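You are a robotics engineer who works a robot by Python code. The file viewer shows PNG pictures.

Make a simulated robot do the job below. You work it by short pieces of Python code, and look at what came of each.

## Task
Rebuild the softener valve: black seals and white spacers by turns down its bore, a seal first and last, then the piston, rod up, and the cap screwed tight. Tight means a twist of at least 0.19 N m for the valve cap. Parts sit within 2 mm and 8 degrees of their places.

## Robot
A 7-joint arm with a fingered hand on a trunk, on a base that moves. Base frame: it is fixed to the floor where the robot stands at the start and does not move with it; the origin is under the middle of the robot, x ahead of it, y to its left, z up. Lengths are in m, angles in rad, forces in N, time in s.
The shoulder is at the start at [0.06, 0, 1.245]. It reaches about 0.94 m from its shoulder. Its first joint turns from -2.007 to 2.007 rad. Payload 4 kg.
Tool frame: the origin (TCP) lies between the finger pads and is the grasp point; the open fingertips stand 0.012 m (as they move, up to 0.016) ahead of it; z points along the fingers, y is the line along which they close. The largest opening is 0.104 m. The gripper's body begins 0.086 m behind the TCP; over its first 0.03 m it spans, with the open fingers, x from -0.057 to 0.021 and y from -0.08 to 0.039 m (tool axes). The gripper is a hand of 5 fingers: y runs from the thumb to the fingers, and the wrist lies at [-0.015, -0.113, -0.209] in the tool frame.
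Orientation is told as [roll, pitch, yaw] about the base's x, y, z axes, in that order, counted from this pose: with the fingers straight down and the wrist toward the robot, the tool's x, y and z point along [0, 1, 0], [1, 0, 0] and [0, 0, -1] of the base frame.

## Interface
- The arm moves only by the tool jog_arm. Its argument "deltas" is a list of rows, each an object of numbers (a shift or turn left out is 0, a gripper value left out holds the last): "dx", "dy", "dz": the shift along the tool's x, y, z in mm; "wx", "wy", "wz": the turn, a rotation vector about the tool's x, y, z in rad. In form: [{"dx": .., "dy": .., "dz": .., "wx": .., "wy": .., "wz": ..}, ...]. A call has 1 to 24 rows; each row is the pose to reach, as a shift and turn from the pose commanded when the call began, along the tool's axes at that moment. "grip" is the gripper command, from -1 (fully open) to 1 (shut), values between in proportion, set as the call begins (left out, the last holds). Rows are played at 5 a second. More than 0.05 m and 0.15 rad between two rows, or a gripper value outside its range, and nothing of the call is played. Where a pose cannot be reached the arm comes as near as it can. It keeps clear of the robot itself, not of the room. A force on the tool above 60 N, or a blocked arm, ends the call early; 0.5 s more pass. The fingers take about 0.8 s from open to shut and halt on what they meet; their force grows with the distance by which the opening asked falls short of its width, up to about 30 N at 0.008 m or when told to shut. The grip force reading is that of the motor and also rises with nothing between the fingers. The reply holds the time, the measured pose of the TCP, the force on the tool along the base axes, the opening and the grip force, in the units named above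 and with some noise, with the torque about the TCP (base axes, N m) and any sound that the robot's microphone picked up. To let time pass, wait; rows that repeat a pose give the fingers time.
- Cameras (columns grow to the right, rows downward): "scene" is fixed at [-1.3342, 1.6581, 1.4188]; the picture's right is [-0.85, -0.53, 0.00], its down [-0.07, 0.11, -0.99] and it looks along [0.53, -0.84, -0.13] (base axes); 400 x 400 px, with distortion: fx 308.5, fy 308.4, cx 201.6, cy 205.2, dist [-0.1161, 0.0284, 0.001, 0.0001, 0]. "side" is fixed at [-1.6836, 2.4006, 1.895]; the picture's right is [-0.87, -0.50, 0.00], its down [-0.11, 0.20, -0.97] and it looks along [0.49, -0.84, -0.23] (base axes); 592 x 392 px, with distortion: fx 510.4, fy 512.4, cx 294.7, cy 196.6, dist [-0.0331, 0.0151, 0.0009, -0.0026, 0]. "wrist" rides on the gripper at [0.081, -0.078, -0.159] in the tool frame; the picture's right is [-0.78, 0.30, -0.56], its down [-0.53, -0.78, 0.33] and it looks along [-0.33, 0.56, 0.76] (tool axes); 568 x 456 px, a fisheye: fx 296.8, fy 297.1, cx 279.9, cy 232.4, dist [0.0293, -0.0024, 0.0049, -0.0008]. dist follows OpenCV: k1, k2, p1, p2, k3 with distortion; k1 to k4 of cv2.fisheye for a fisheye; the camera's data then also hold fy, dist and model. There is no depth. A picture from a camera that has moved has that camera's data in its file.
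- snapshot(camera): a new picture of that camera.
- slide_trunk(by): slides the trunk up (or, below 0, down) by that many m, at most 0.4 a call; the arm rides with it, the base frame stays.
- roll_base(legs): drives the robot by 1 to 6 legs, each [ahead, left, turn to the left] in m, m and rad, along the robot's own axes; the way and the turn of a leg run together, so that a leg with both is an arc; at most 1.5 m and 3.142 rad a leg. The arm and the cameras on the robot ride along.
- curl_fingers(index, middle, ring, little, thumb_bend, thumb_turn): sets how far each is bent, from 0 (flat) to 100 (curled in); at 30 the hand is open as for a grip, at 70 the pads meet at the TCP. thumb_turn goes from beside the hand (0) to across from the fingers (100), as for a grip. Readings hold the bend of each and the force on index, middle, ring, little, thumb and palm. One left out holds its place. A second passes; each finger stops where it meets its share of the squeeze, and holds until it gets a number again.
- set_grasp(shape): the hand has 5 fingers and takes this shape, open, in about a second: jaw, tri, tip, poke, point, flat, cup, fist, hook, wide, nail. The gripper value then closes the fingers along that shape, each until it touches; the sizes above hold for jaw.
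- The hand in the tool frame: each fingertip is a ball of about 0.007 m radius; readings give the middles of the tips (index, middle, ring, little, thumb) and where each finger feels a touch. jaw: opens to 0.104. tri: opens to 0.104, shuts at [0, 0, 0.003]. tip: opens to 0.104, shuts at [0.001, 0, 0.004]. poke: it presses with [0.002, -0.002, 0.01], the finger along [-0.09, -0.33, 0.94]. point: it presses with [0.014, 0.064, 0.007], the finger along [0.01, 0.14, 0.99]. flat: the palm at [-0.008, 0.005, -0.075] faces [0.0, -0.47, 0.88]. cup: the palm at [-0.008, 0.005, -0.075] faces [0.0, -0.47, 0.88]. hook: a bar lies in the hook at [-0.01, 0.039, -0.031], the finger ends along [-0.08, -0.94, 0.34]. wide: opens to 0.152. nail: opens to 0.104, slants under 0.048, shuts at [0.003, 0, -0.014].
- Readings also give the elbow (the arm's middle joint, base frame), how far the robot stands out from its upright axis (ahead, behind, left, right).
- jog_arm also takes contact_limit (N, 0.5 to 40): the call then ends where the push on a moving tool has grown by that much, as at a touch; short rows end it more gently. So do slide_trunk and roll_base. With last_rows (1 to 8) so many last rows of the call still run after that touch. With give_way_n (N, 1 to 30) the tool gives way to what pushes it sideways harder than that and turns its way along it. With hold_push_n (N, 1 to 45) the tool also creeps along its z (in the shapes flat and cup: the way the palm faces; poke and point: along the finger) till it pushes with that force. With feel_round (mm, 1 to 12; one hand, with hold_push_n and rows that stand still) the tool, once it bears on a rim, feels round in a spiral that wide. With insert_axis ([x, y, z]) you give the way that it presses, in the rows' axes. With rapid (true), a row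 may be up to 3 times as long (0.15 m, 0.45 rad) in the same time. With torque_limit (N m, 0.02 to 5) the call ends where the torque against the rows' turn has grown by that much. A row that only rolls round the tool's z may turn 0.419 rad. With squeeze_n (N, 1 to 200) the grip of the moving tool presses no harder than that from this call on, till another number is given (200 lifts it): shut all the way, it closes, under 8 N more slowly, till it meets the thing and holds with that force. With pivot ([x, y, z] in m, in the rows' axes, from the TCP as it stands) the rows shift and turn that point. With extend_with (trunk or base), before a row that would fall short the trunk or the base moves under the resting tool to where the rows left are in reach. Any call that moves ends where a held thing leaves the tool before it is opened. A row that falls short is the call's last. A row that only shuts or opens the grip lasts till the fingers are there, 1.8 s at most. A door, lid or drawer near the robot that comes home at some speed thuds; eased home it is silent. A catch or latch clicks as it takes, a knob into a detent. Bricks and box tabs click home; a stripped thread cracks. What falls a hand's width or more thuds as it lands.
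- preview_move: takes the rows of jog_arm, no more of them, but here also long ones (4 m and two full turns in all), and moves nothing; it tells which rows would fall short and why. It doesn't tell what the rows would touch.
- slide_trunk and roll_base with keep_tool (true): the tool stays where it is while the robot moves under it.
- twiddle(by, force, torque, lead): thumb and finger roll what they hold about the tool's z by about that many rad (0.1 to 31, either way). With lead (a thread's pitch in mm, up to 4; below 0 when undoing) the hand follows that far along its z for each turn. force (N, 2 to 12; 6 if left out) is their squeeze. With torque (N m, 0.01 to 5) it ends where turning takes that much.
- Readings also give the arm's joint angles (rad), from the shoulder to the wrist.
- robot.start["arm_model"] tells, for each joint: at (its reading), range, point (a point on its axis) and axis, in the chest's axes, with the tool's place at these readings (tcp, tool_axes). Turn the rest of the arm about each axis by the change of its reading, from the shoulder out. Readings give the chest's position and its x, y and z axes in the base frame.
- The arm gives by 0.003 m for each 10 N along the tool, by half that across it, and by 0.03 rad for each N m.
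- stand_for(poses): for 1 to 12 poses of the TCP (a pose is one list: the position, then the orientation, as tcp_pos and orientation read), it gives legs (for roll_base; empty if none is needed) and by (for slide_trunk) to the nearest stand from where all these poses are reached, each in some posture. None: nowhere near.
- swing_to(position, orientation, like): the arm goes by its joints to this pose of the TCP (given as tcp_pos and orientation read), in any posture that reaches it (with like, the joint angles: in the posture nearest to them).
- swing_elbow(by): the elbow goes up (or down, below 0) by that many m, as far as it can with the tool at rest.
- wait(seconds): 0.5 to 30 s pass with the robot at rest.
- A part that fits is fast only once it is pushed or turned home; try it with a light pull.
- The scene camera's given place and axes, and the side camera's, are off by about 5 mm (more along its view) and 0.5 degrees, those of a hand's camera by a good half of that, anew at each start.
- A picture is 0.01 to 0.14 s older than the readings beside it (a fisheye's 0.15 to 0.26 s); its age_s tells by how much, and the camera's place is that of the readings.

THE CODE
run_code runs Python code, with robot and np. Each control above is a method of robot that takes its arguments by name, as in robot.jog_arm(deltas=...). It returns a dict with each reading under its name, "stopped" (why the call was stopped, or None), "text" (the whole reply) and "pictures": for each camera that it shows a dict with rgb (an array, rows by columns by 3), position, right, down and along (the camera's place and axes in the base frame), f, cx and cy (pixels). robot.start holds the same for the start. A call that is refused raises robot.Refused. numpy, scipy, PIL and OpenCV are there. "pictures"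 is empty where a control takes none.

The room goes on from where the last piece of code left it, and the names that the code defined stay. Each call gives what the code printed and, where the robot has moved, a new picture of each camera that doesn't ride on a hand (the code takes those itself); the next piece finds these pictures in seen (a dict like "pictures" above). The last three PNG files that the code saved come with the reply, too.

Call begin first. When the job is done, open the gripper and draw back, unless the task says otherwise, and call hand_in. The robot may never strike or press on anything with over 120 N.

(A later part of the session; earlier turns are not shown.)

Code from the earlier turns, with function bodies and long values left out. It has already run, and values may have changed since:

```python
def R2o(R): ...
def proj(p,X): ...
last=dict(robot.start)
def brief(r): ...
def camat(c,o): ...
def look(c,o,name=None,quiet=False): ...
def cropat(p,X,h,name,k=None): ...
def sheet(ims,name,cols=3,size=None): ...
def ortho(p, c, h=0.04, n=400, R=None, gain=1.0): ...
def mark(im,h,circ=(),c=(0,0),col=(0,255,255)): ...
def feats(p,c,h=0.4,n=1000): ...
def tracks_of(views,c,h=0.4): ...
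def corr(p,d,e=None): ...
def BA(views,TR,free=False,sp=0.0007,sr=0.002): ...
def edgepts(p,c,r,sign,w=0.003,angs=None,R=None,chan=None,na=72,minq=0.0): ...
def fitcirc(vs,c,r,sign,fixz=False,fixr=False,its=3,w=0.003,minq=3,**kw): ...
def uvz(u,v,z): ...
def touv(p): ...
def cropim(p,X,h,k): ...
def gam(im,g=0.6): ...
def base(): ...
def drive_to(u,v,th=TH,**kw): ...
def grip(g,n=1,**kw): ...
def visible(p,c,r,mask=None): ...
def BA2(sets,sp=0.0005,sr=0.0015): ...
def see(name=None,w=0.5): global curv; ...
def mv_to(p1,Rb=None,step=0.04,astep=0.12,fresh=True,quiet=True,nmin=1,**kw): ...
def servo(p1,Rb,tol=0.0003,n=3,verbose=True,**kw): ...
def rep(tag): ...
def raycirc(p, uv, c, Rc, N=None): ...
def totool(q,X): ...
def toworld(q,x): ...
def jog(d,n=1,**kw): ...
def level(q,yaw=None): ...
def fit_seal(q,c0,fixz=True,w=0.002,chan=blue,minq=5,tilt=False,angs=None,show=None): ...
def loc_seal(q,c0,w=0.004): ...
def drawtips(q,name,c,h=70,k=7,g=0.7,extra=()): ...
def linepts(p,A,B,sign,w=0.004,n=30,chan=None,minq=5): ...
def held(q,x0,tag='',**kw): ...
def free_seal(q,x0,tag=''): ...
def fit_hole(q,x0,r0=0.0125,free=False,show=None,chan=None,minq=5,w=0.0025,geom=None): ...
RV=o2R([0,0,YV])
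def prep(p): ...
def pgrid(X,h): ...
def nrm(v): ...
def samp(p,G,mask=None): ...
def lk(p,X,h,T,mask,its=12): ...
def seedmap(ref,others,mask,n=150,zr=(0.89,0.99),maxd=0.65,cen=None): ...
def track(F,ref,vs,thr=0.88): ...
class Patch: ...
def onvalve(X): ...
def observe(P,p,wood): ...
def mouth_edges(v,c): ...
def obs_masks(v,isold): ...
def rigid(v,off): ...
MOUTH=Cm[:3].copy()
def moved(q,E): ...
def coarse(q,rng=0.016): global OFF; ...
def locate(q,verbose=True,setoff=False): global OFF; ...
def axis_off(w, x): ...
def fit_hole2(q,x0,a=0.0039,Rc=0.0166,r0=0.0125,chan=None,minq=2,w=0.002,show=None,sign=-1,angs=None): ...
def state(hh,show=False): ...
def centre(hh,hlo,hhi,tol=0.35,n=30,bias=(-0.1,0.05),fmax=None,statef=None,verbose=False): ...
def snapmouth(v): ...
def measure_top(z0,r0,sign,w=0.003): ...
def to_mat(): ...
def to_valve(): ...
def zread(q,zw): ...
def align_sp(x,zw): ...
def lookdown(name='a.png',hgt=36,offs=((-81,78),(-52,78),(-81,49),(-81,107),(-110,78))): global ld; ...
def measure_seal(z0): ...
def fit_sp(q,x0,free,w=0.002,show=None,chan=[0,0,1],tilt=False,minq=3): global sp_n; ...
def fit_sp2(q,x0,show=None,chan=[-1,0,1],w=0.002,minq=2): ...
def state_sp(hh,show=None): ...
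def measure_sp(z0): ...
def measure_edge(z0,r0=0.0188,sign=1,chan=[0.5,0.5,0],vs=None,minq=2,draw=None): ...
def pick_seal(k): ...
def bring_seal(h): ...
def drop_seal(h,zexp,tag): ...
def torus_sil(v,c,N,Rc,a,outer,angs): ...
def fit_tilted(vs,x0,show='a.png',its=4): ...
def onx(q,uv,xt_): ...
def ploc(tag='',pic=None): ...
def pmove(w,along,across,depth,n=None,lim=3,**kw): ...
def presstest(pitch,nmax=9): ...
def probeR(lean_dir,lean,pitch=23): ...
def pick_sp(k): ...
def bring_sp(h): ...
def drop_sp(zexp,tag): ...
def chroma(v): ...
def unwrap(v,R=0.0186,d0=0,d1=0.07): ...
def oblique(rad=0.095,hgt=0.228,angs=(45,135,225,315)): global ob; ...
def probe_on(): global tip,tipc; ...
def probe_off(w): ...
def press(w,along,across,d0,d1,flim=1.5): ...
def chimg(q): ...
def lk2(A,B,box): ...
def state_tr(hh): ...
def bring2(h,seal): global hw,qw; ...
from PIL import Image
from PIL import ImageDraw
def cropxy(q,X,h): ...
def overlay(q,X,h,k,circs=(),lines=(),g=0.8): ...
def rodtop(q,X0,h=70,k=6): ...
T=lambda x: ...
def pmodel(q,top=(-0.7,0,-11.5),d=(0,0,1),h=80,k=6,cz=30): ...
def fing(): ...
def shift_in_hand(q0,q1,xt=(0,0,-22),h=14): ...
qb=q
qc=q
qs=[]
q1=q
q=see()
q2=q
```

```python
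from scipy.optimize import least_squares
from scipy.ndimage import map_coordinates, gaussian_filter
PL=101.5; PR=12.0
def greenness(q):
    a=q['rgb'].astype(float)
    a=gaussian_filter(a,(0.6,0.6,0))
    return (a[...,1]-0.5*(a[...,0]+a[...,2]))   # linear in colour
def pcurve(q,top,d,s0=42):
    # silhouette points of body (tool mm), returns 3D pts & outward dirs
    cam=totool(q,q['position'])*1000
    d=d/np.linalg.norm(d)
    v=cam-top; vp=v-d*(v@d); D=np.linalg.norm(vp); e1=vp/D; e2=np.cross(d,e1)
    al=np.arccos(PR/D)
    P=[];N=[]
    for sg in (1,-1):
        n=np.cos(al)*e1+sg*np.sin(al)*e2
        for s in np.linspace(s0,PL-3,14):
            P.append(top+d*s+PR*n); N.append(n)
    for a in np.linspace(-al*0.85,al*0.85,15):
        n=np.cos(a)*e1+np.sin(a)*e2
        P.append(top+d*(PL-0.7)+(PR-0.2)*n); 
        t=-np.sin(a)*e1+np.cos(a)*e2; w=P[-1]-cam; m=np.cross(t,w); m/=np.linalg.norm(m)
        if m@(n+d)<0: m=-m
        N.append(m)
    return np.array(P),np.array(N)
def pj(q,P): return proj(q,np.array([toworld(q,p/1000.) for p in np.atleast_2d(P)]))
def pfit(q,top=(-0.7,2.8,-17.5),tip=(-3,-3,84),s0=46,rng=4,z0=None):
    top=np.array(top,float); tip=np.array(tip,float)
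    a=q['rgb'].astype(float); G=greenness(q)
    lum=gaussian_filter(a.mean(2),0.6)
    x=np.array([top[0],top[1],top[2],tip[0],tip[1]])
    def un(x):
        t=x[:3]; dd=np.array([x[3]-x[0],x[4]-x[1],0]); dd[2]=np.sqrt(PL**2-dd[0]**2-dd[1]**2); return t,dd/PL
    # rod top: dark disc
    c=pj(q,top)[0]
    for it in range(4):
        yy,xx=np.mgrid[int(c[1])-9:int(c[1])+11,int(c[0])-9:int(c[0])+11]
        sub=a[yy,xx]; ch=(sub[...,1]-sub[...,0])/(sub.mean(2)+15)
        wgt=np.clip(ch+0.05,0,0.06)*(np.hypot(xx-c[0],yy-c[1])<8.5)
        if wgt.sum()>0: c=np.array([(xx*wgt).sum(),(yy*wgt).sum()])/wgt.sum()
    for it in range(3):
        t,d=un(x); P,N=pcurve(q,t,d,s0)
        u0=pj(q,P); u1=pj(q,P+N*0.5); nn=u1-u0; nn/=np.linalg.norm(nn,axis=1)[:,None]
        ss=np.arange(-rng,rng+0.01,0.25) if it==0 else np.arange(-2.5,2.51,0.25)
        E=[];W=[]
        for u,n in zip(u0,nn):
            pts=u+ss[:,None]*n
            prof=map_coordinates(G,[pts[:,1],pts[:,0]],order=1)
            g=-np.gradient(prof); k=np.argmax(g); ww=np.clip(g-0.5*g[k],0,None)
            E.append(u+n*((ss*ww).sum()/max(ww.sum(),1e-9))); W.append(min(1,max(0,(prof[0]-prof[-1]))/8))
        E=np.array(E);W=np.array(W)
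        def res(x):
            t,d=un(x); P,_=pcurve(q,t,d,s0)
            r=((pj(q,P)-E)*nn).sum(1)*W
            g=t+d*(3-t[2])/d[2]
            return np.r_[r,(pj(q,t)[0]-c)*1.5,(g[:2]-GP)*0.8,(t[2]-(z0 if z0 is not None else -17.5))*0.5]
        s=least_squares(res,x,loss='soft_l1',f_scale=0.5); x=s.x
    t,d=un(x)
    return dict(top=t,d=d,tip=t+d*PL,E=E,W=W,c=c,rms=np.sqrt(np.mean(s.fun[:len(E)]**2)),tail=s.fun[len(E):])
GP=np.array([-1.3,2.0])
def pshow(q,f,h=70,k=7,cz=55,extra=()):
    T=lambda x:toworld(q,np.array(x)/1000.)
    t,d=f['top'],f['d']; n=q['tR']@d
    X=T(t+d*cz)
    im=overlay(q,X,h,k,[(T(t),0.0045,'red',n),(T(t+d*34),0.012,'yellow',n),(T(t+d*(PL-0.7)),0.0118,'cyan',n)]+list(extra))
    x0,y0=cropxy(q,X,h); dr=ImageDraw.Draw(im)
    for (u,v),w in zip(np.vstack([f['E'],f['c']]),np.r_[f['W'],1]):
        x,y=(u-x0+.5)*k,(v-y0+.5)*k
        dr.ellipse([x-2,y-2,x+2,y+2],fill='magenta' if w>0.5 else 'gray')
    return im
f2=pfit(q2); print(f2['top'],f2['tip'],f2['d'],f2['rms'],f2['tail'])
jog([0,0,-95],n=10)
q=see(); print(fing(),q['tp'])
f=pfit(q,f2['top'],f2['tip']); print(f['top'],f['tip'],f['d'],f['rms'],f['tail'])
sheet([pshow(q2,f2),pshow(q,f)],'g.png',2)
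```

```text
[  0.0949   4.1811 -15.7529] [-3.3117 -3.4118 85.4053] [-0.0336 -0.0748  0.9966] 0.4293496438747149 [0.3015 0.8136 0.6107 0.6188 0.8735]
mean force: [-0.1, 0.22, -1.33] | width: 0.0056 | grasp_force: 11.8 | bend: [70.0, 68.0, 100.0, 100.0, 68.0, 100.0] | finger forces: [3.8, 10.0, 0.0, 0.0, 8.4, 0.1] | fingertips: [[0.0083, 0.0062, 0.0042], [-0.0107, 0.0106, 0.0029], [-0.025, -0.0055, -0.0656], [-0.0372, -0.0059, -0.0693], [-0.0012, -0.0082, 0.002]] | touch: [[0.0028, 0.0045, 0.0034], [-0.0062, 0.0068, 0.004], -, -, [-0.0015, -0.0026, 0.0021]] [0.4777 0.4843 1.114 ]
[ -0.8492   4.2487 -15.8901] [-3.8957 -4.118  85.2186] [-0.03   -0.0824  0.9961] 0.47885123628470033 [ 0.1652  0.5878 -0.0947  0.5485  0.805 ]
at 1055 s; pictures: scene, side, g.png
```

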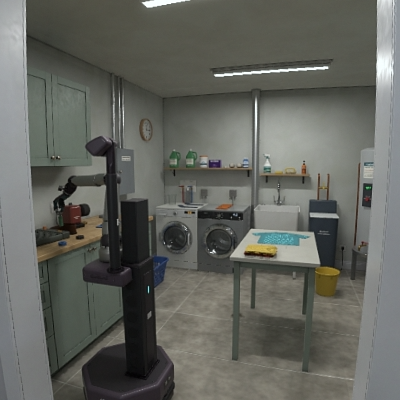

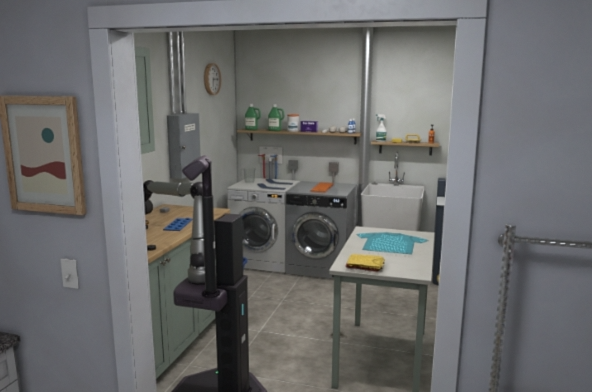

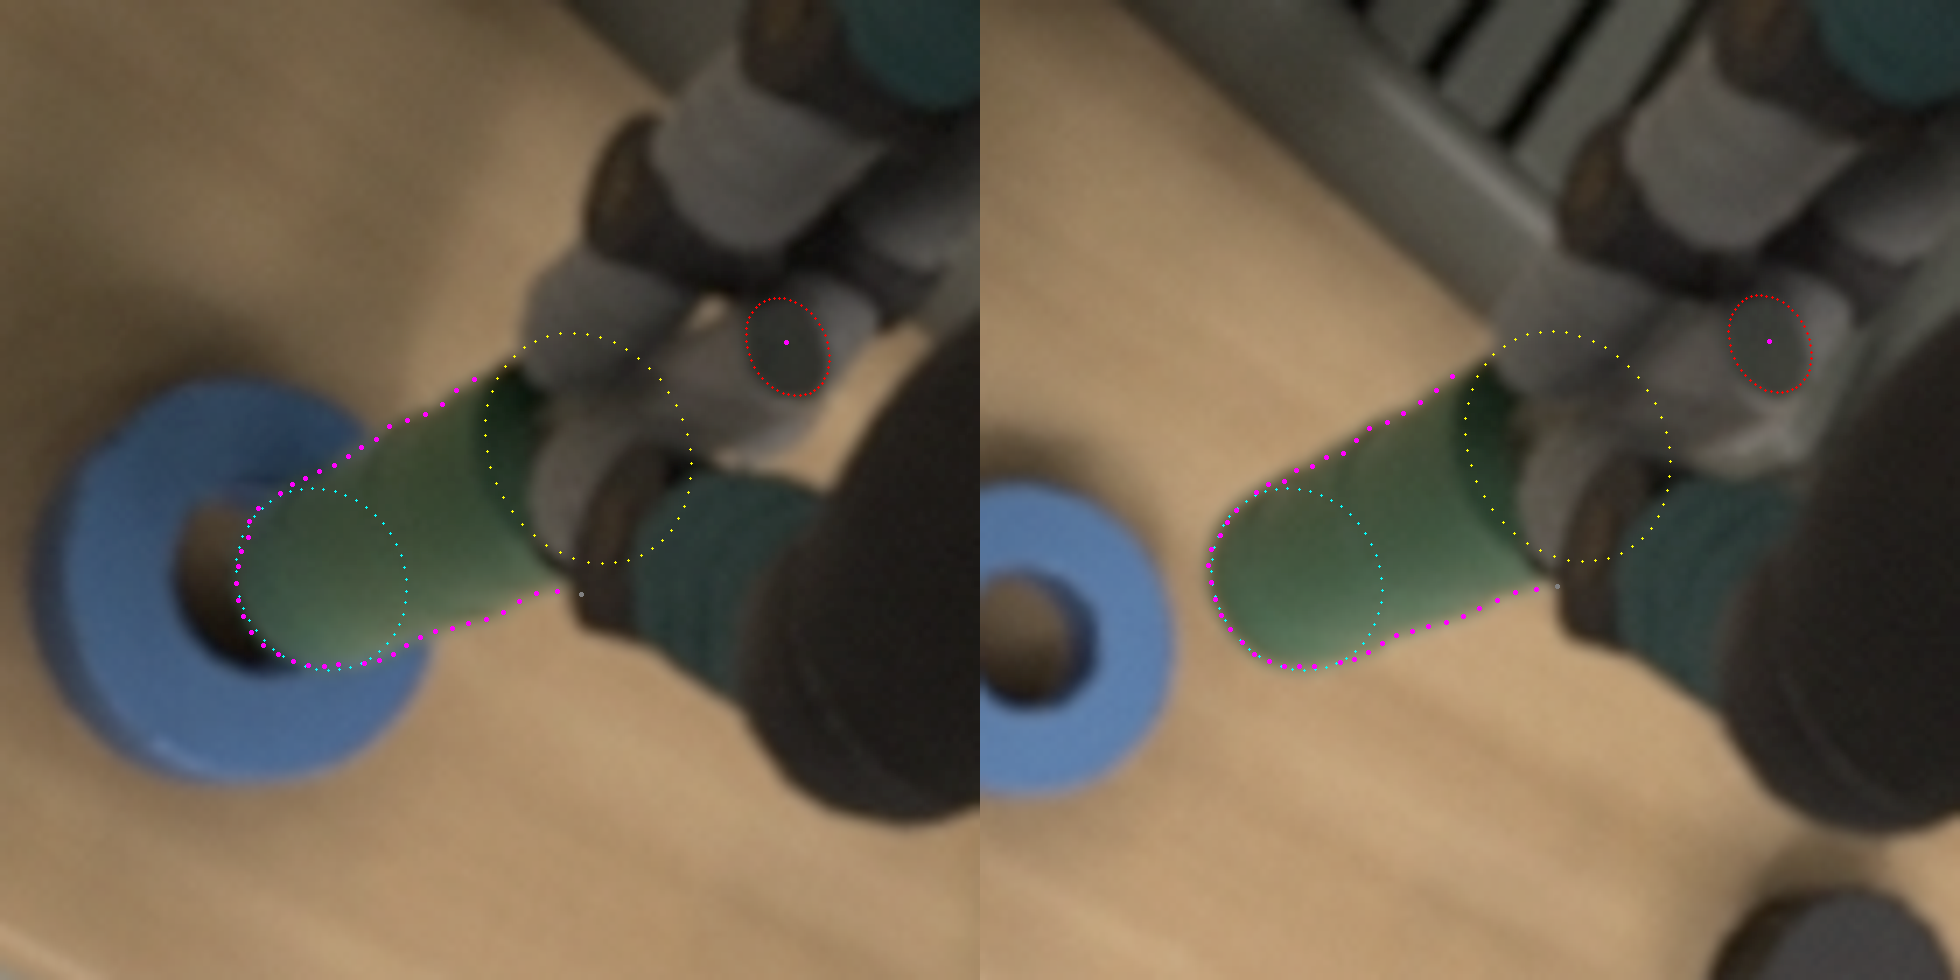

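```python
from scipy.spatial.transform import Rotation as Rot
def Rfor(d,R0=None):
    R0=RV if R0 is None else R0
    d=np.array(d)/np.linalg.norm(d); z=np.array([0,0,1.])
    ax=np.cross(d,z); s=np.linalg.norm(ax)
    return R0@Rot.from_rotvec(ax/s*np.arcsin(s)).as_matrix()
drive_to(0.01,0.62)
q=see(); print(fing(),q['tp'])
f=pfit(q,f['top'],f['tip']); print(f['top'],f['tip'],f['d'],f['rms'])
Rp=Rfor(f['d']); print(Rp@f['d'],R2o(Rp))
tgt=np.array(MOUTH)+[0,0,0.040]-Rp@f['tip']/1000; print(tgt)
mv_to(tgt,Rp,step=0.02,astep=0.05)
q=see(); print(last['text'])
f=pfit(q,f['top'],f['tip']); print(f['top'],f['tip'],f['d'],f['rms'])
pshow(q,f,h=80,k=6,cz=80,extra=[(MOUTH,0.02,'white')]).save('g.png')
Image.fromarray(q['rgb'].astype(np.uint8)).save('w.png')
```

```text
t 1057.0 p [0.436, 0.5926, 1.114] o [0.004, -0.001, 0.304] F [-0.4, 0.1, -1.5] M [0.0, -0.03, -0.03] w 0.0055 gf 12.4 ff [3.1, 9.8, 0.0, 0.1, 8.7, 0.1]  
   | touch: [[0.0048, 0.0052, 0.0029], [-0.0059, 0.0069, 0.004], -, -, [-0.0018, -0.0028, 0.0017]]
   base [0.0043 0.6259 0.    ] 0.255
mean force: [0.27, 0.24, -1.37] | width: 0.0054 | grasp_force: 12.1 | bend: [70.0, 68.0, 100.0, 100.0, 68.0, 100.0] | finger forces: [3.7, 9.9, 0.0, 0.0, 8.8, 0.0] | fingertips: [[0.0078, 0.0058, 0.0028], [-0.0107, 0.0106, 0.0029], [-0.025, -0.0055, -0.0656], [-0.0372, -0.0059, -0.0693], [-0.0012, -0.0082, 0.002]] | touch: [[0.0045, 0.0048, 0.0032], [-0.0062, 0.0071, 0.0042], -, -, [-0.0018, -0.0032, 0.0022]] [0.4356 0.5918 1.1144]
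[ -0.855    4.0709 -15.3049] [-2.6318 -2.4899 85.9673] [-0.0175 -0.0646  0.9978] 0.36731992921551687
[ 0. -0. -1.] [ 0.0175 -0.0647  0.5494]
[0.4142 0.9206 1.11  ]
clock: 1062.7
tcp_pos: [0.4147, 0.9213, 1.1117]
orientation: [0.016, -0.069, 0.552]
wrist_force: [0.6, 0.0, -1.2]
mean force: [0.01, 0.47, -1.35]
moment: [0.0, 0.02, 0.02]
width: 0.0049
grasp_force: 12.1
shape: tri
bend: [70.0, 68.0, 100.0, 100.0, 68.0, 100.0]
finger forces: [4.1, 9.7, 0.0, 0.0, 8.6, 0.0]
fingertips: [[0.0078, 0.0058, 0.0028], [-0.0107, 0.0106, 0.0029], [-0.025, -0.0055, -0.0656], [-0.0372, -0.0059, -0.0693], [-0.0001, -0.0079, 0.0019]]
touch: [[0.004, 0.0055, 0.0029], [-0.0063, 0.0065, 0.0041], -, -, [-0.0003, -0.0026, 0.0023]]
joint angles: [0.368, 0.407, 0.867, 1.339, -0.44, 0.829, 0.227]
elbow: [0.0518, 0.6059, 1.3246]
trunk travel left (down, up): [-0.585, 0.405]
robot x, y, heading: [-0.1508, 0.6078, 0.255]
stands out: [0.671, 0.276, 0.276, 0.276]
chest position: [-0.1433, 0.609, 1.0049]
chest axes: [[0.9686, 0.2485, -0.0015], [-0.2485, 0.9686, -0.0008], [0.0013, 0.0012, 1.0]]
[ -0.4599   4.049  -15.4321] [-2.5381 -3.2985 85.7803] [-0.0205 -0.0724  0.9972] 0.3487442974647896
at 1063 s; pictures: scene, side, g.png, w.png
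```

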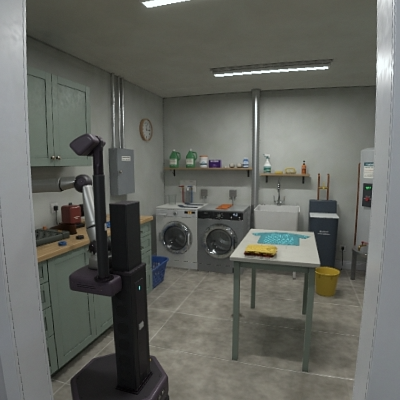

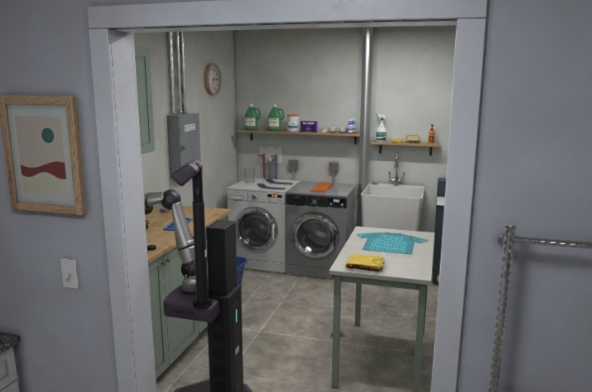

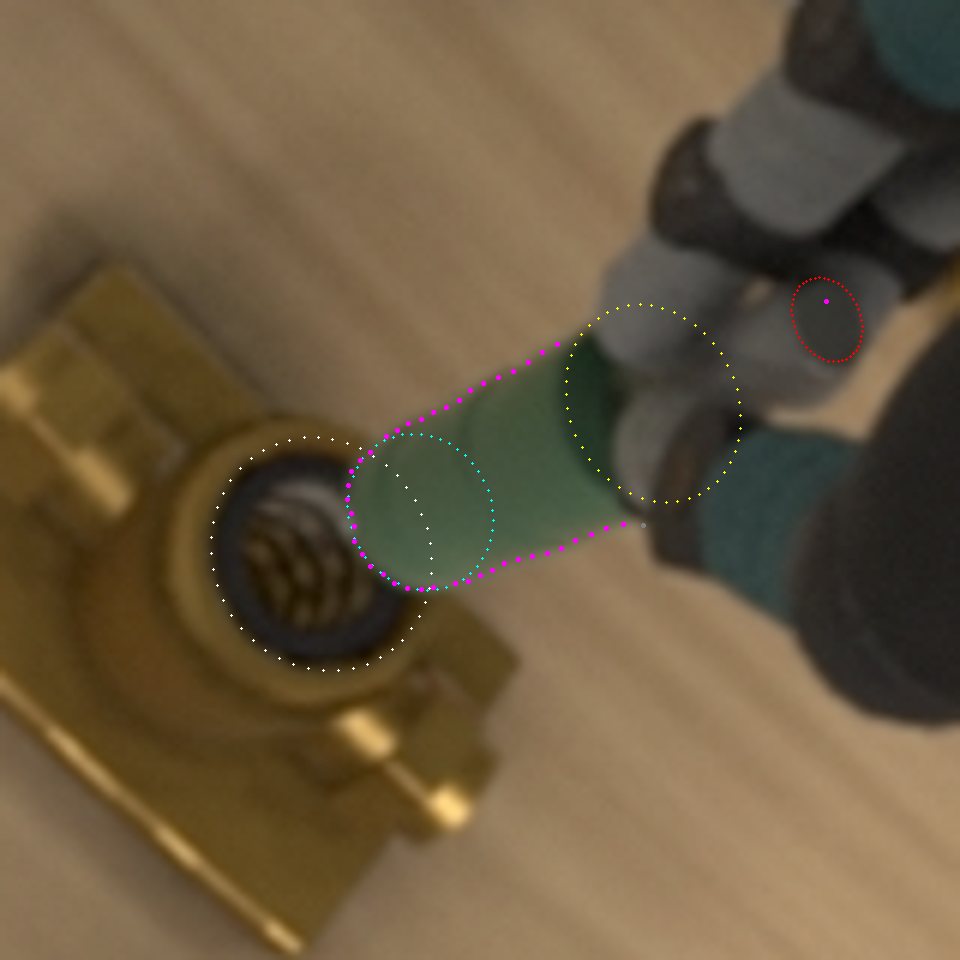

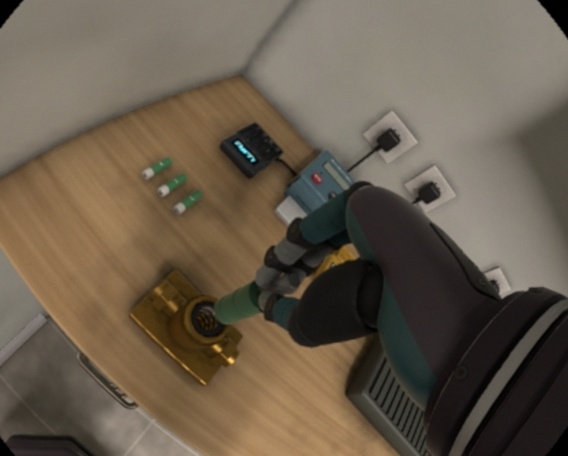

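```python
print(coarse(q))
w=locate(q,setoff=True)
print(axis_off(w,f['tip']))
print(axis_off(w,f['tip']/1000))
print(w['tp'],q['tp'],R2o(w['tR']))
Mq=toworld(q,totool(w,np.array(MOUTH)))
pshow(q,f,h=60,k=8,cz=110,extra=[(Mq,0.02,'white'),(Mq,0.0233,'white'),(Mq-[0,0,0.001],0.01265,'lime')]).save('g.png')
```

```text
coarse (np.float64(0.9482992043238279), np.float64(0.0), np.float64(0.0))
None
   loc n 50 res 0.64 E [ 0.8 -0.8  0.7  1.2  2.6  1.9] mouth(tool) [ -3.5   -5.23 127.36] tilt [ 17.9 -67.3]
(array([ 1004.7056, -2468.9455,  -148.4062]), np.float64(-85712.10786217247))
(array([-0.2141,  0.8674,  0.0546]), np.float64(41.6253482145299))
[0.4139 0.9205 1.1114] [0.4134 0.9209 1.1111] [ 0.0179 -0.0673  0.5521]
at 1063 s; pictures: g.png
```

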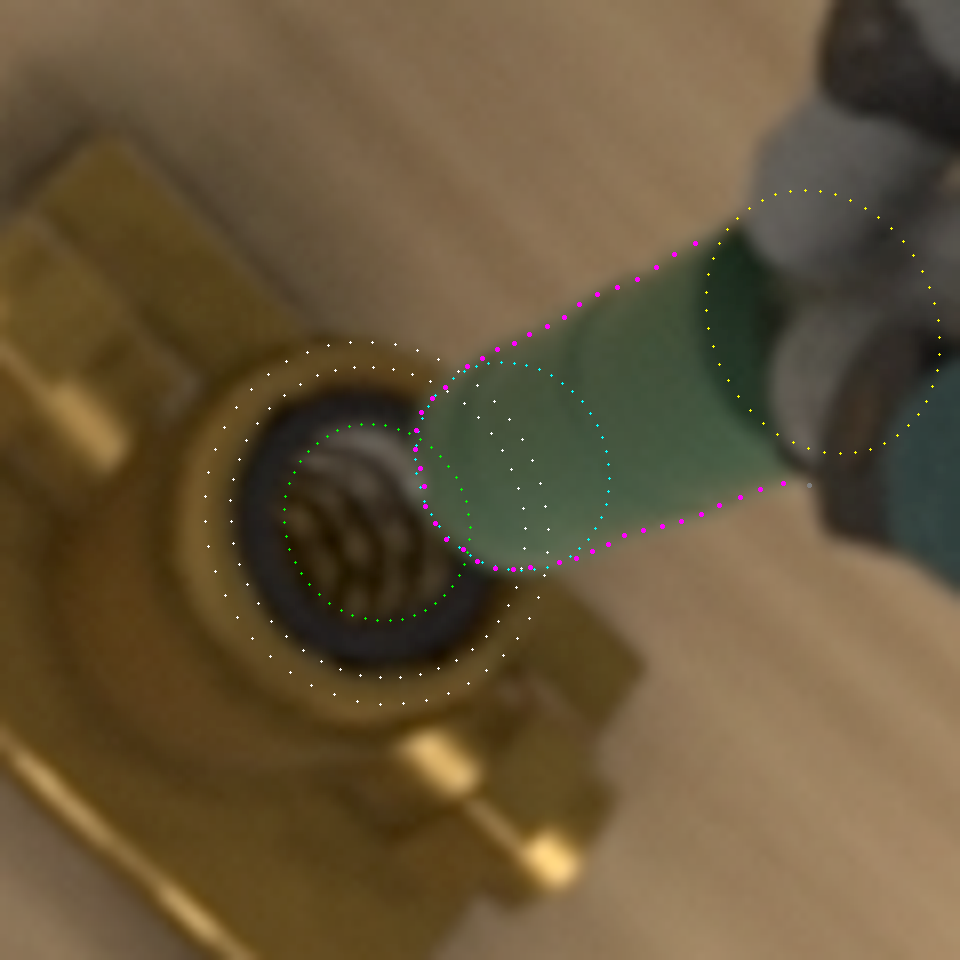

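```python
def pstate(show=None,w_=0.5):
    global f
    q=see(w=w_); w=locate(q,verbose=False)
    f=pfit(q,f['top'],f['tip'],z0=-15.8)
    off,h=axis_off(w,f['tip']/1000)
    dw=w['tR']@f['d']; dn=w['tR'].T@np.array([0,0,-1.])
    tilt=np.cross(f['d'],dn)
    print('tip',np.round(f['tip'],2),'top',np.round(f['top'],1),'rms %.2f'%f['rms'],'off',np.round(off[:2],2),'h %.1f'%h,'tilt mrad',np.round(tilt[:2]*1000),'F',last.get('mean_force',last.get('mean force')))
    Mq=toworld(q,totool(w,np.array(MOUTH)))
    im=pshow(q,f,h=45,k=10,cz=85,extra=[(Mq,0.02,'white'),(Mq-[0,0,0.001],0.01265,'lime')])
    return dict(q=q,w=w,off=off,h=h,dn=dn,tilt=tilt,im=im)
print(last.keys())
s=pstate()
ims=[]
for hh in (15,6,3):
    d=s['off']+s['dn']*(s['h']-hh)
    jog(list(d),n=max(2,int(abs(s['h']-hh)/6)+1))
    s=pstate(); ims.append(s['im'])
sheet(ims[1:],'g.png',2)
```

```text
dict_keys(['stopped', 'text', 'clock', 'tcp_pos', 'orientation', 'wrist_force', 'mean force', 'moment', 'width', 'grasp_force', 'shape', 'bend', 'finger forces', 'fingertips', 'touch', 'joint angles', 'elbow', 'trunk travel left (down, up)', 'robot x, y, heading', 'stands out', 'chest position', 'chest axes', 'pictures'])
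tip [-2.44 -3.37 85.79] top [ -0.9   4.5 -15.4] rms 0.35 off [-0.21  0.94] h 41.5 tilt mrad [-9. -3.] F [-0.03, 0.29, -1.79]
tip [-2.32 -3.48 85.68] top [ -0.9   4.  -15.5] rms 0.35 off [-0.73 -0.35] h 15.1 tilt mrad [-7. -2.] F [-0.36, -0.17, -1.51]
tip [-2.58 -4.11 85.42] top [ -0.6   4.3 -15.7] rms 0.43 off [0.55 1.42] h 5.0 tilt mrad [-15.   3.] F [0.09, 0.1, -1.4]
tip [-2.5  -4.1  85.38] top [ -0.2   4.1 -15.8] rms 0.45 off [ 1.26 -0.29] h 2.2 tilt mrad [-13.   7.] F [0.26, -0.04, -1.48]
at 1068 s; pictures: scene, side, g.png
```

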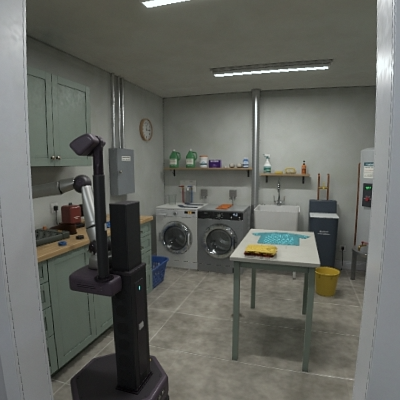

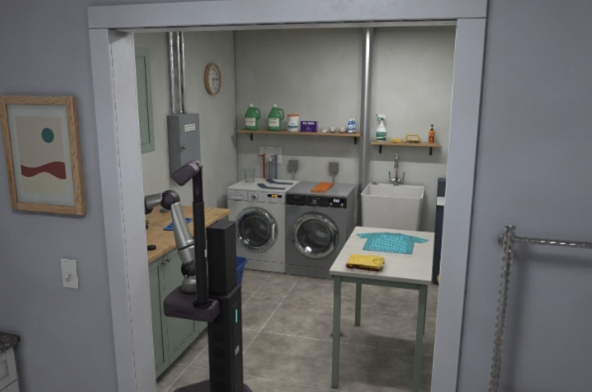

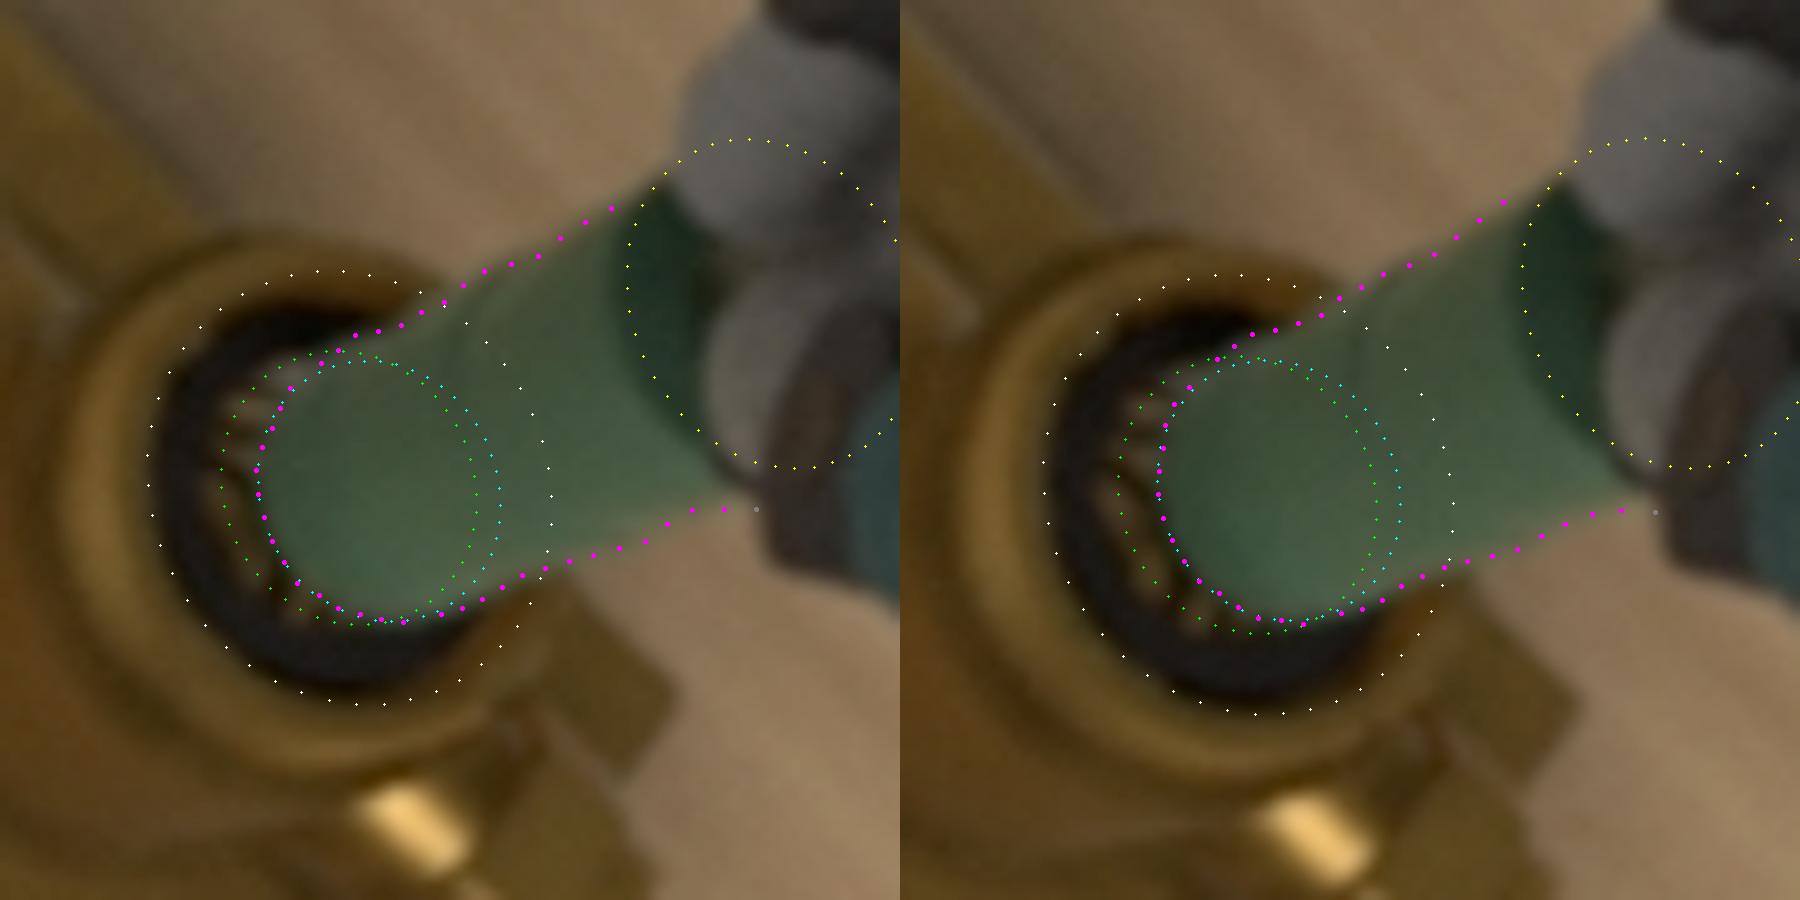

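```python
rv=np.array([-0.011,0.003,0.0])
dt=f['tip']-Rot.from_rotvec(rv).apply(f['tip'])
jog(list(dt+s['dn']*(-1.0))+list(rv),n=2)
for i in range(10):
    s=pstate()
    if np.hypot(*s['off'][:2])<0.45 and 0.5<s['h']<3.5: break
    jog(list(s['off']*0.8+s['dn']*(s['h']-2)*0.7),n=1)
ims=[s['im']]
if np.hypot(*s['off'][:2])<0.6:
    r=jog(list(s['off']*0.5+s['dn']*(s['h']+6)),n=8,contact_limit=2.5)
    print(last['stopped'])
    s=pstate(); ims.append(s['im']); print(fing())
sheet(ims,'g.png',2)
```

```text
tip [-2.42 -4.22 85.18] top [ -0.6   4.8 -15.9] rms 0.38 off [1.86 0.61] h 3.3 tilt mrad [-13.   1.] F [-0.29, -0.29, -0.77]
tip [-1.75 -4.01 85.28] top [ -0.7   4.4 -15.9] rms 0.45 off [-0.59 -0.44] h 2.8 tilt mrad [-7. -6.] F [-0.11, 0.07, -1.52]
tip [-1.61 -3.85 85.19] top [ -0.7   4.  -16. ] rms 0.44 off [-0.15 -0.94] h 2.6 tilt mrad [-2. -7.] F [0.21, -0.21, -1.5]
tip [-1.53 -3.95 85.31] top [ -0.9   4.1 -15.9] rms 0.48 off [-0.67 -0.21] h 2.2 tilt mrad [ -4. -10.] F [0.35, 0.19, -1.4]
tip [-1.28 -4.15 85.08] top [ -0.8   4.2 -16.1] rms 0.43 off [-0.94 -0.04] h 2.4 tilt mrad [ -7. -12.] F [0.17, 0.07, -1.25]
tip [-1.45 -4.01 85.18] top [ -0.8   4.4 -16. ] rms 0.49 off [-0.46  0.45] h 1.8 tilt mrad [-7. -9.] F [0.17, 0.02, -1.14]
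tip [-1.55 -4.03 85.08] top [ -0.8   4.5 -16.1] rms 0.43 off [0.21 0.08] h 1.7 tilt mrad [-8. -9.] F [0.18, -0.24, -1.18]
None
tip [-0.84 -3.57 85.04] top [ -1.    4.7 -16.1] rms 0.45 off [ 0.09 -0.56] h -6.2 tilt mrad [ -5. -17.] F [-0.37, 0.16, -1.17]
mean force: [-0.37, 0.16, -1.17] | width: 0.0045 | grasp_force: 11.9 | bend: [71.0, 68.0, 100.0, 100.0, 69.0, 100.0] | finger forces: [4.4, 9.8, 0.0, 0.0, 9.7, 0.0] | fingertips: [[0.0087, 0.0061, 0.0028], [-0.0098, 0.0107, 0.005], [-0.025, -0.0055, -0.0656], [-0.0372, -0.0059, -0.0693], [-0.0004, -0.0071, 0.0015]] | touch: [[0.0042, 0.0044, 0.003], [-0.0065, 0.0082, 0.0033], -, -, [-0.0012, -0.0017, 0.0031]]
at 1077 s; pictures: scene, side, g.png
```

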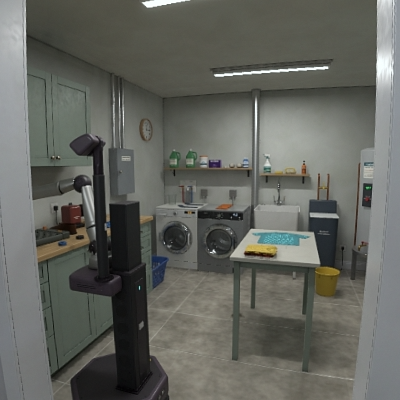

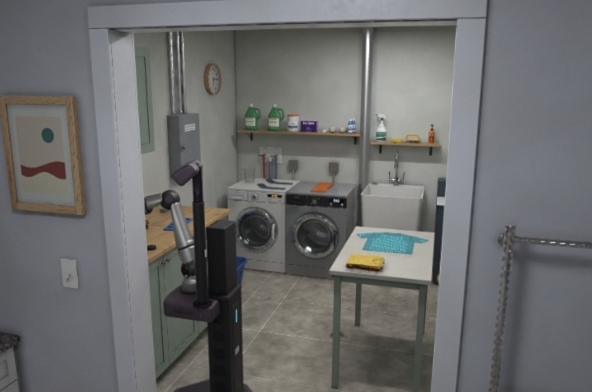

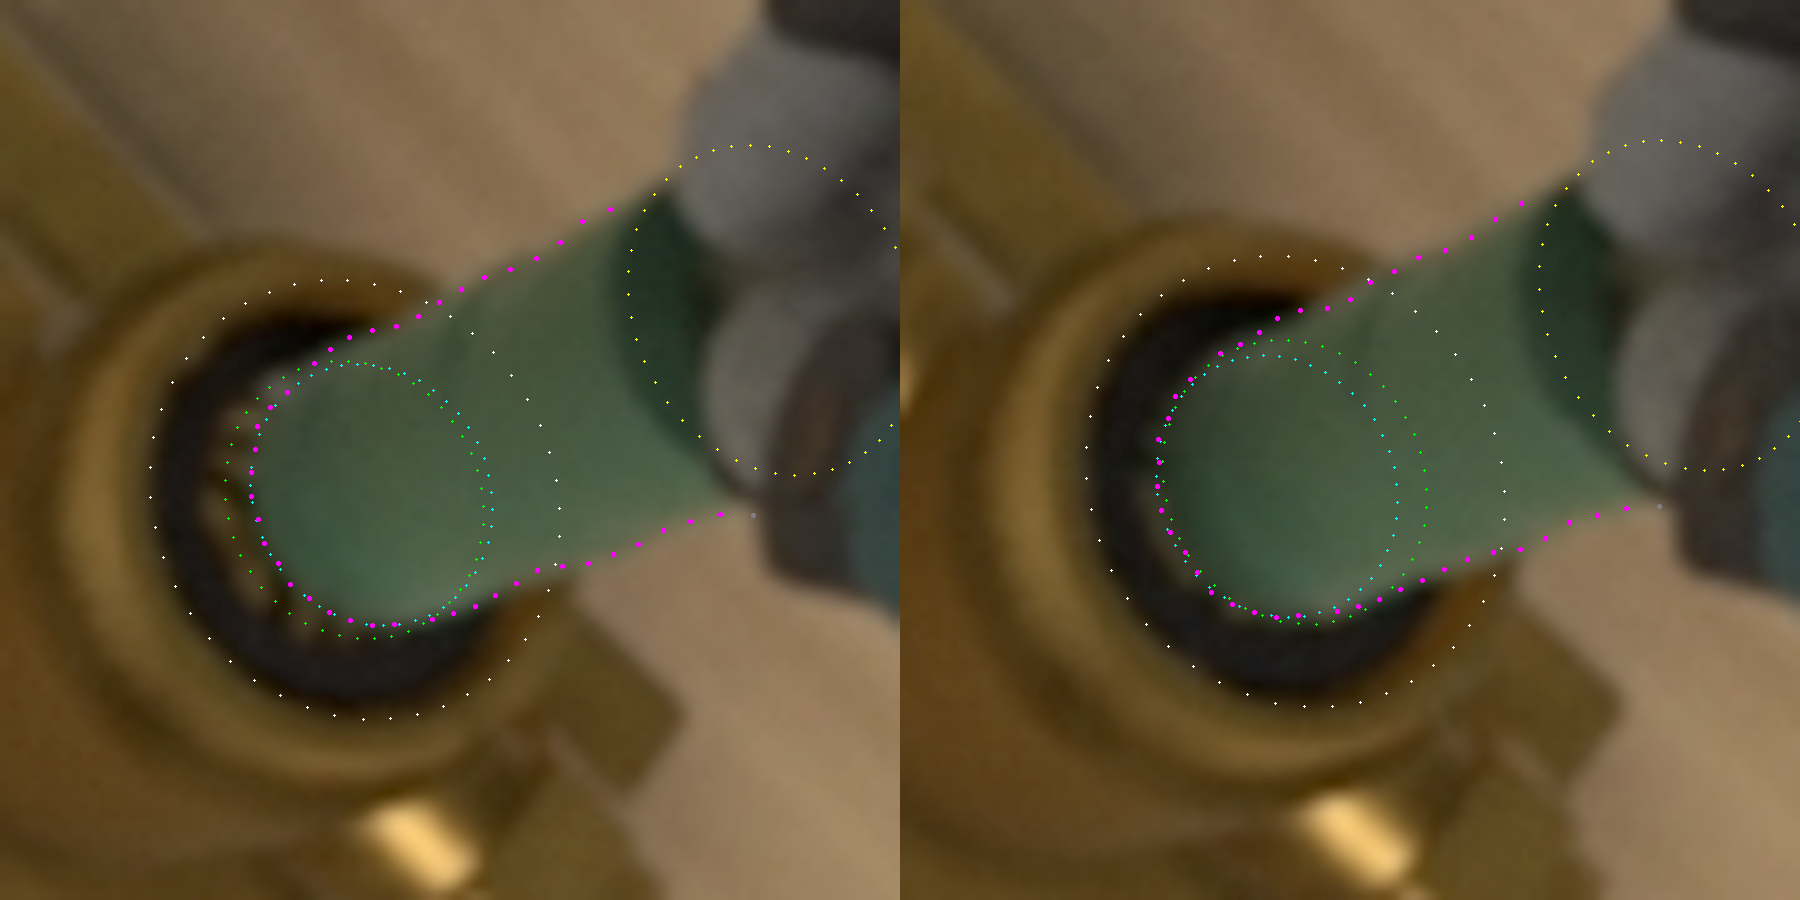

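```python
GPT=np.array([-1.1,2.9,3.0]); TIP=np.array([-1.6,-3.9,85.2])
def istate(w_=0.5):
    q=see(w=w_); w=locate(q,verbose=False)
    og,hg=axis_off(w,GPT/1000); ot,h=axis_off(w,TIP/1000)
    dn=w['tR'].T@np.array([0,0,-1.])
    print('grasp off',np.round(og[:2],2),'tip off',np.round(ot[:2],2),'h %.1f'%h,'F',last['mean force'],'ff',last['finger forces'])
    Mq=toworld(q,totool(w,np.array(MOUTH)))
    im=overlay(q,Mq+[0,0,0.01],50,8,[(Mq,0.02,'white')])
    return dict(q=q,w=w,og=og,ot=ot,h=h,dn=dn,im=im)
s=istate(); ims=[]
for i in range(5):
    c=0.5*(s['og']+s['ot'])*0.7
    jog(list(c+s['dn']*8),n=5,contact_limit=2.5); st=last['stopped']
    s=istate(); ims.append(s['im'])
    if st or last['mean force'][2]>0: print('stop',st); break
sheet(ims[-2:],'g.png',2)
```

```text
grasp off [ 1.67 -0.79] tip off [ 0.9  -0.19] h -6.3 F [0.2, -0.28, -1.33] ff [4.2, 9.8, 0.0, 0.1, 9.6, 0.1]
grasp off [1.25 0.19] tip off [0.43 0.75] h -14.5 F [0.03, -0.3, -1.24] ff [4.3, 9.8, 0.0, 0.0, 9.7, 0.0]
grasp off [-0.08 -0.45] tip off [-0.92  0.15] h -22.8 F [0.43, -0.09, -1.35] ff [4.2, 9.9, 0.1, 0.0, 9.7, 0.1]
grasp off [ 0.6  -0.63] tip off [-0.21 -0.02] h -29.7 F [-0.17, -0.12, -1.64] ff [4.2, 9.8, 0.1, 0.1, 9.7, 0.1]
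grasp off [ 0.46 -1.27] tip off [-0.32 -0.69] h -37.5 F [-0.2, -0.04, -1.17] ff [4.3, 9.7, 0.1, 0.0, 9.7, 0.0]
grasp off [0.38 0.01] tip off [-0.41  0.54] h -45.3 F [0.04, -0.12, -1.45] ff [4.4, 10.3, 0.0, 0.0, 10.1, 0.0]
at 1088 s; pictures: scene, side, g.png
```

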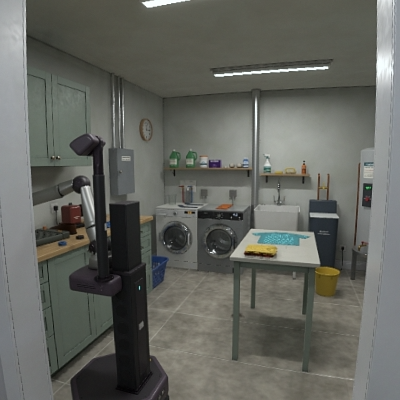

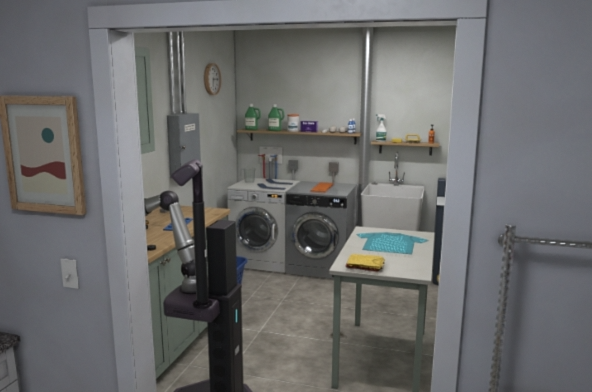

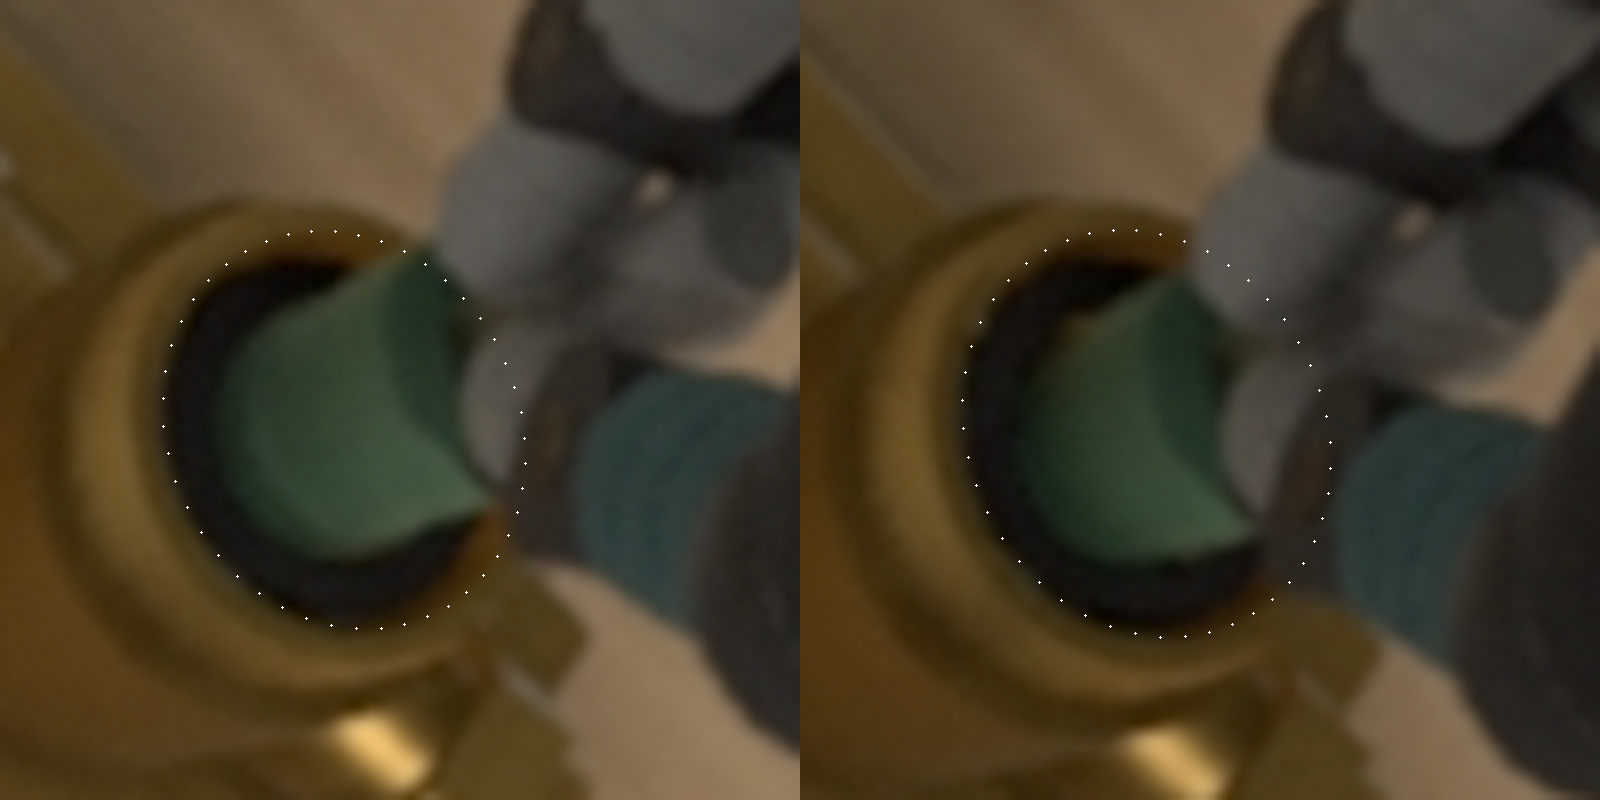

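```python
for stp in (8,8,4,2,2,2):
    c=0.5*(s['og']+s['ot'])*0.7
    jog(list(c+s['dn']*stp),n=max(3,int(stp*0.7)),contact_limit=2.5); st=last['stopped']
    s=istate(); ims.append(s['im'])
    if st or last['mean force'][2]>0: print('stop',st); break
print(last['text'])
sheet(ims[-2:],'g.png',2)
```

```text
grasp off [ 0.6 -0.2] tip off [-0.25  0.36] h -54.5 F [0.09, -0.09, -1.42] ff [4.5, 10.3, 0.0, 0.0, 10.1, 0.0]
grasp off [0.54 0.36] tip off [-0.29  0.91] h -62.8 F [0.62, 0.28, -1.13] ff [4.4, 10.5, 0.0, 0.0, 10.1, 0.0]
grasp off [ 0.75 -0.98] tip off [-0.08 -0.39] h -66.4 F [-0.34, 0.0, -0.54] ff [4.6, 10.2, 0.0, 0.0, 10.3, 0.0]
t 1094.5 p [0.4135, 0.9189, 1.0029] o [0.014, -0.072, 0.552] F [-2.7, -3.5, -0.8] M [-0.01, -0.05, -0.07] w 0.0035 gf 11.8 ff [0.1, 0.0, 0.0, 0.0, 6.1, 0.0] STOP: stopped in row 3: the force on the tool changed by as much as was asked; the commanded pose now lies on the row's line, as far along as the tool got
   | touch: [-, -, -, -, [0.0014, 0.0034, -0.0006]]
   | joints allow a turn about the tool's z of: [2.269, -2.094]
   | stopped in row 3: the force on the tool changed by as much as was asked; the commanded pose now lies on the row's line, as far along as the tool got
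grasp off [0.81 0.91] tip off [-0.02  1.61] h -65.7 F [-6.83, -4.41, 2.96] ff [0.4, 0.4, 0.0, 0.0, 0.1, 0.0]
stop stopped in row 3: the force on the tool changed by as much as was asked; the commanded pose now lies on the row's line, as far along as the tool got
clock: 1095.0
tcp_pos: [0.4142, 0.9202, 1.0027]
orientation: [0.016, -0.074, 0.552]
wrist_force: [-2.6, -1.8, 1.1]
mean force: [-6.83, -4.41, 2.96]
moment: [-0.05, 0.0, -0.03]
width: 0.0027
grasp_force: 11.8
shape: tri
bend: [72.0, 72.0, 100.0, 100.0, 74.0, 100.0]
finger forces: [0.4, 0.4, 0.0, 0.0, 0.1, 0.0]
fingertips: [[0.0083, -0.0006, 0.0011], [-0.009, 0.0019, 0.0004], [-0.0247, -0.004, -0.0659], [-0.0372, -0.0059, -0.0693], [0.0004, 0.0029, -0.0019]]
touch: [[0.0058, 0.0115, -0.0114], [-0.005, 0.0157, -0.0069], -, -, -]
joint angles: [0.33, 0.469, 0.771, 1.569, -0.569, 0.541, 0.358]
elbow: [0.0718, 0.6118, 1.3178]
trunk travel left (down, up): [-0.585, 0.405]
robot x, y, heading: [-0.1508, 0.6078, 0.255]
stands out: [0.667, 0.276, 0.276, 0.276]
chest position: [-0.1445, 0.6093, 1.0044]
chest axes: [[0.9686, 0.2485, -0.0006], [-0.2485, 0.9686, -0.0004], [0.0005, 0.0005, 1.0]]
at 1095 s; pictures: scene, side, g.png
```

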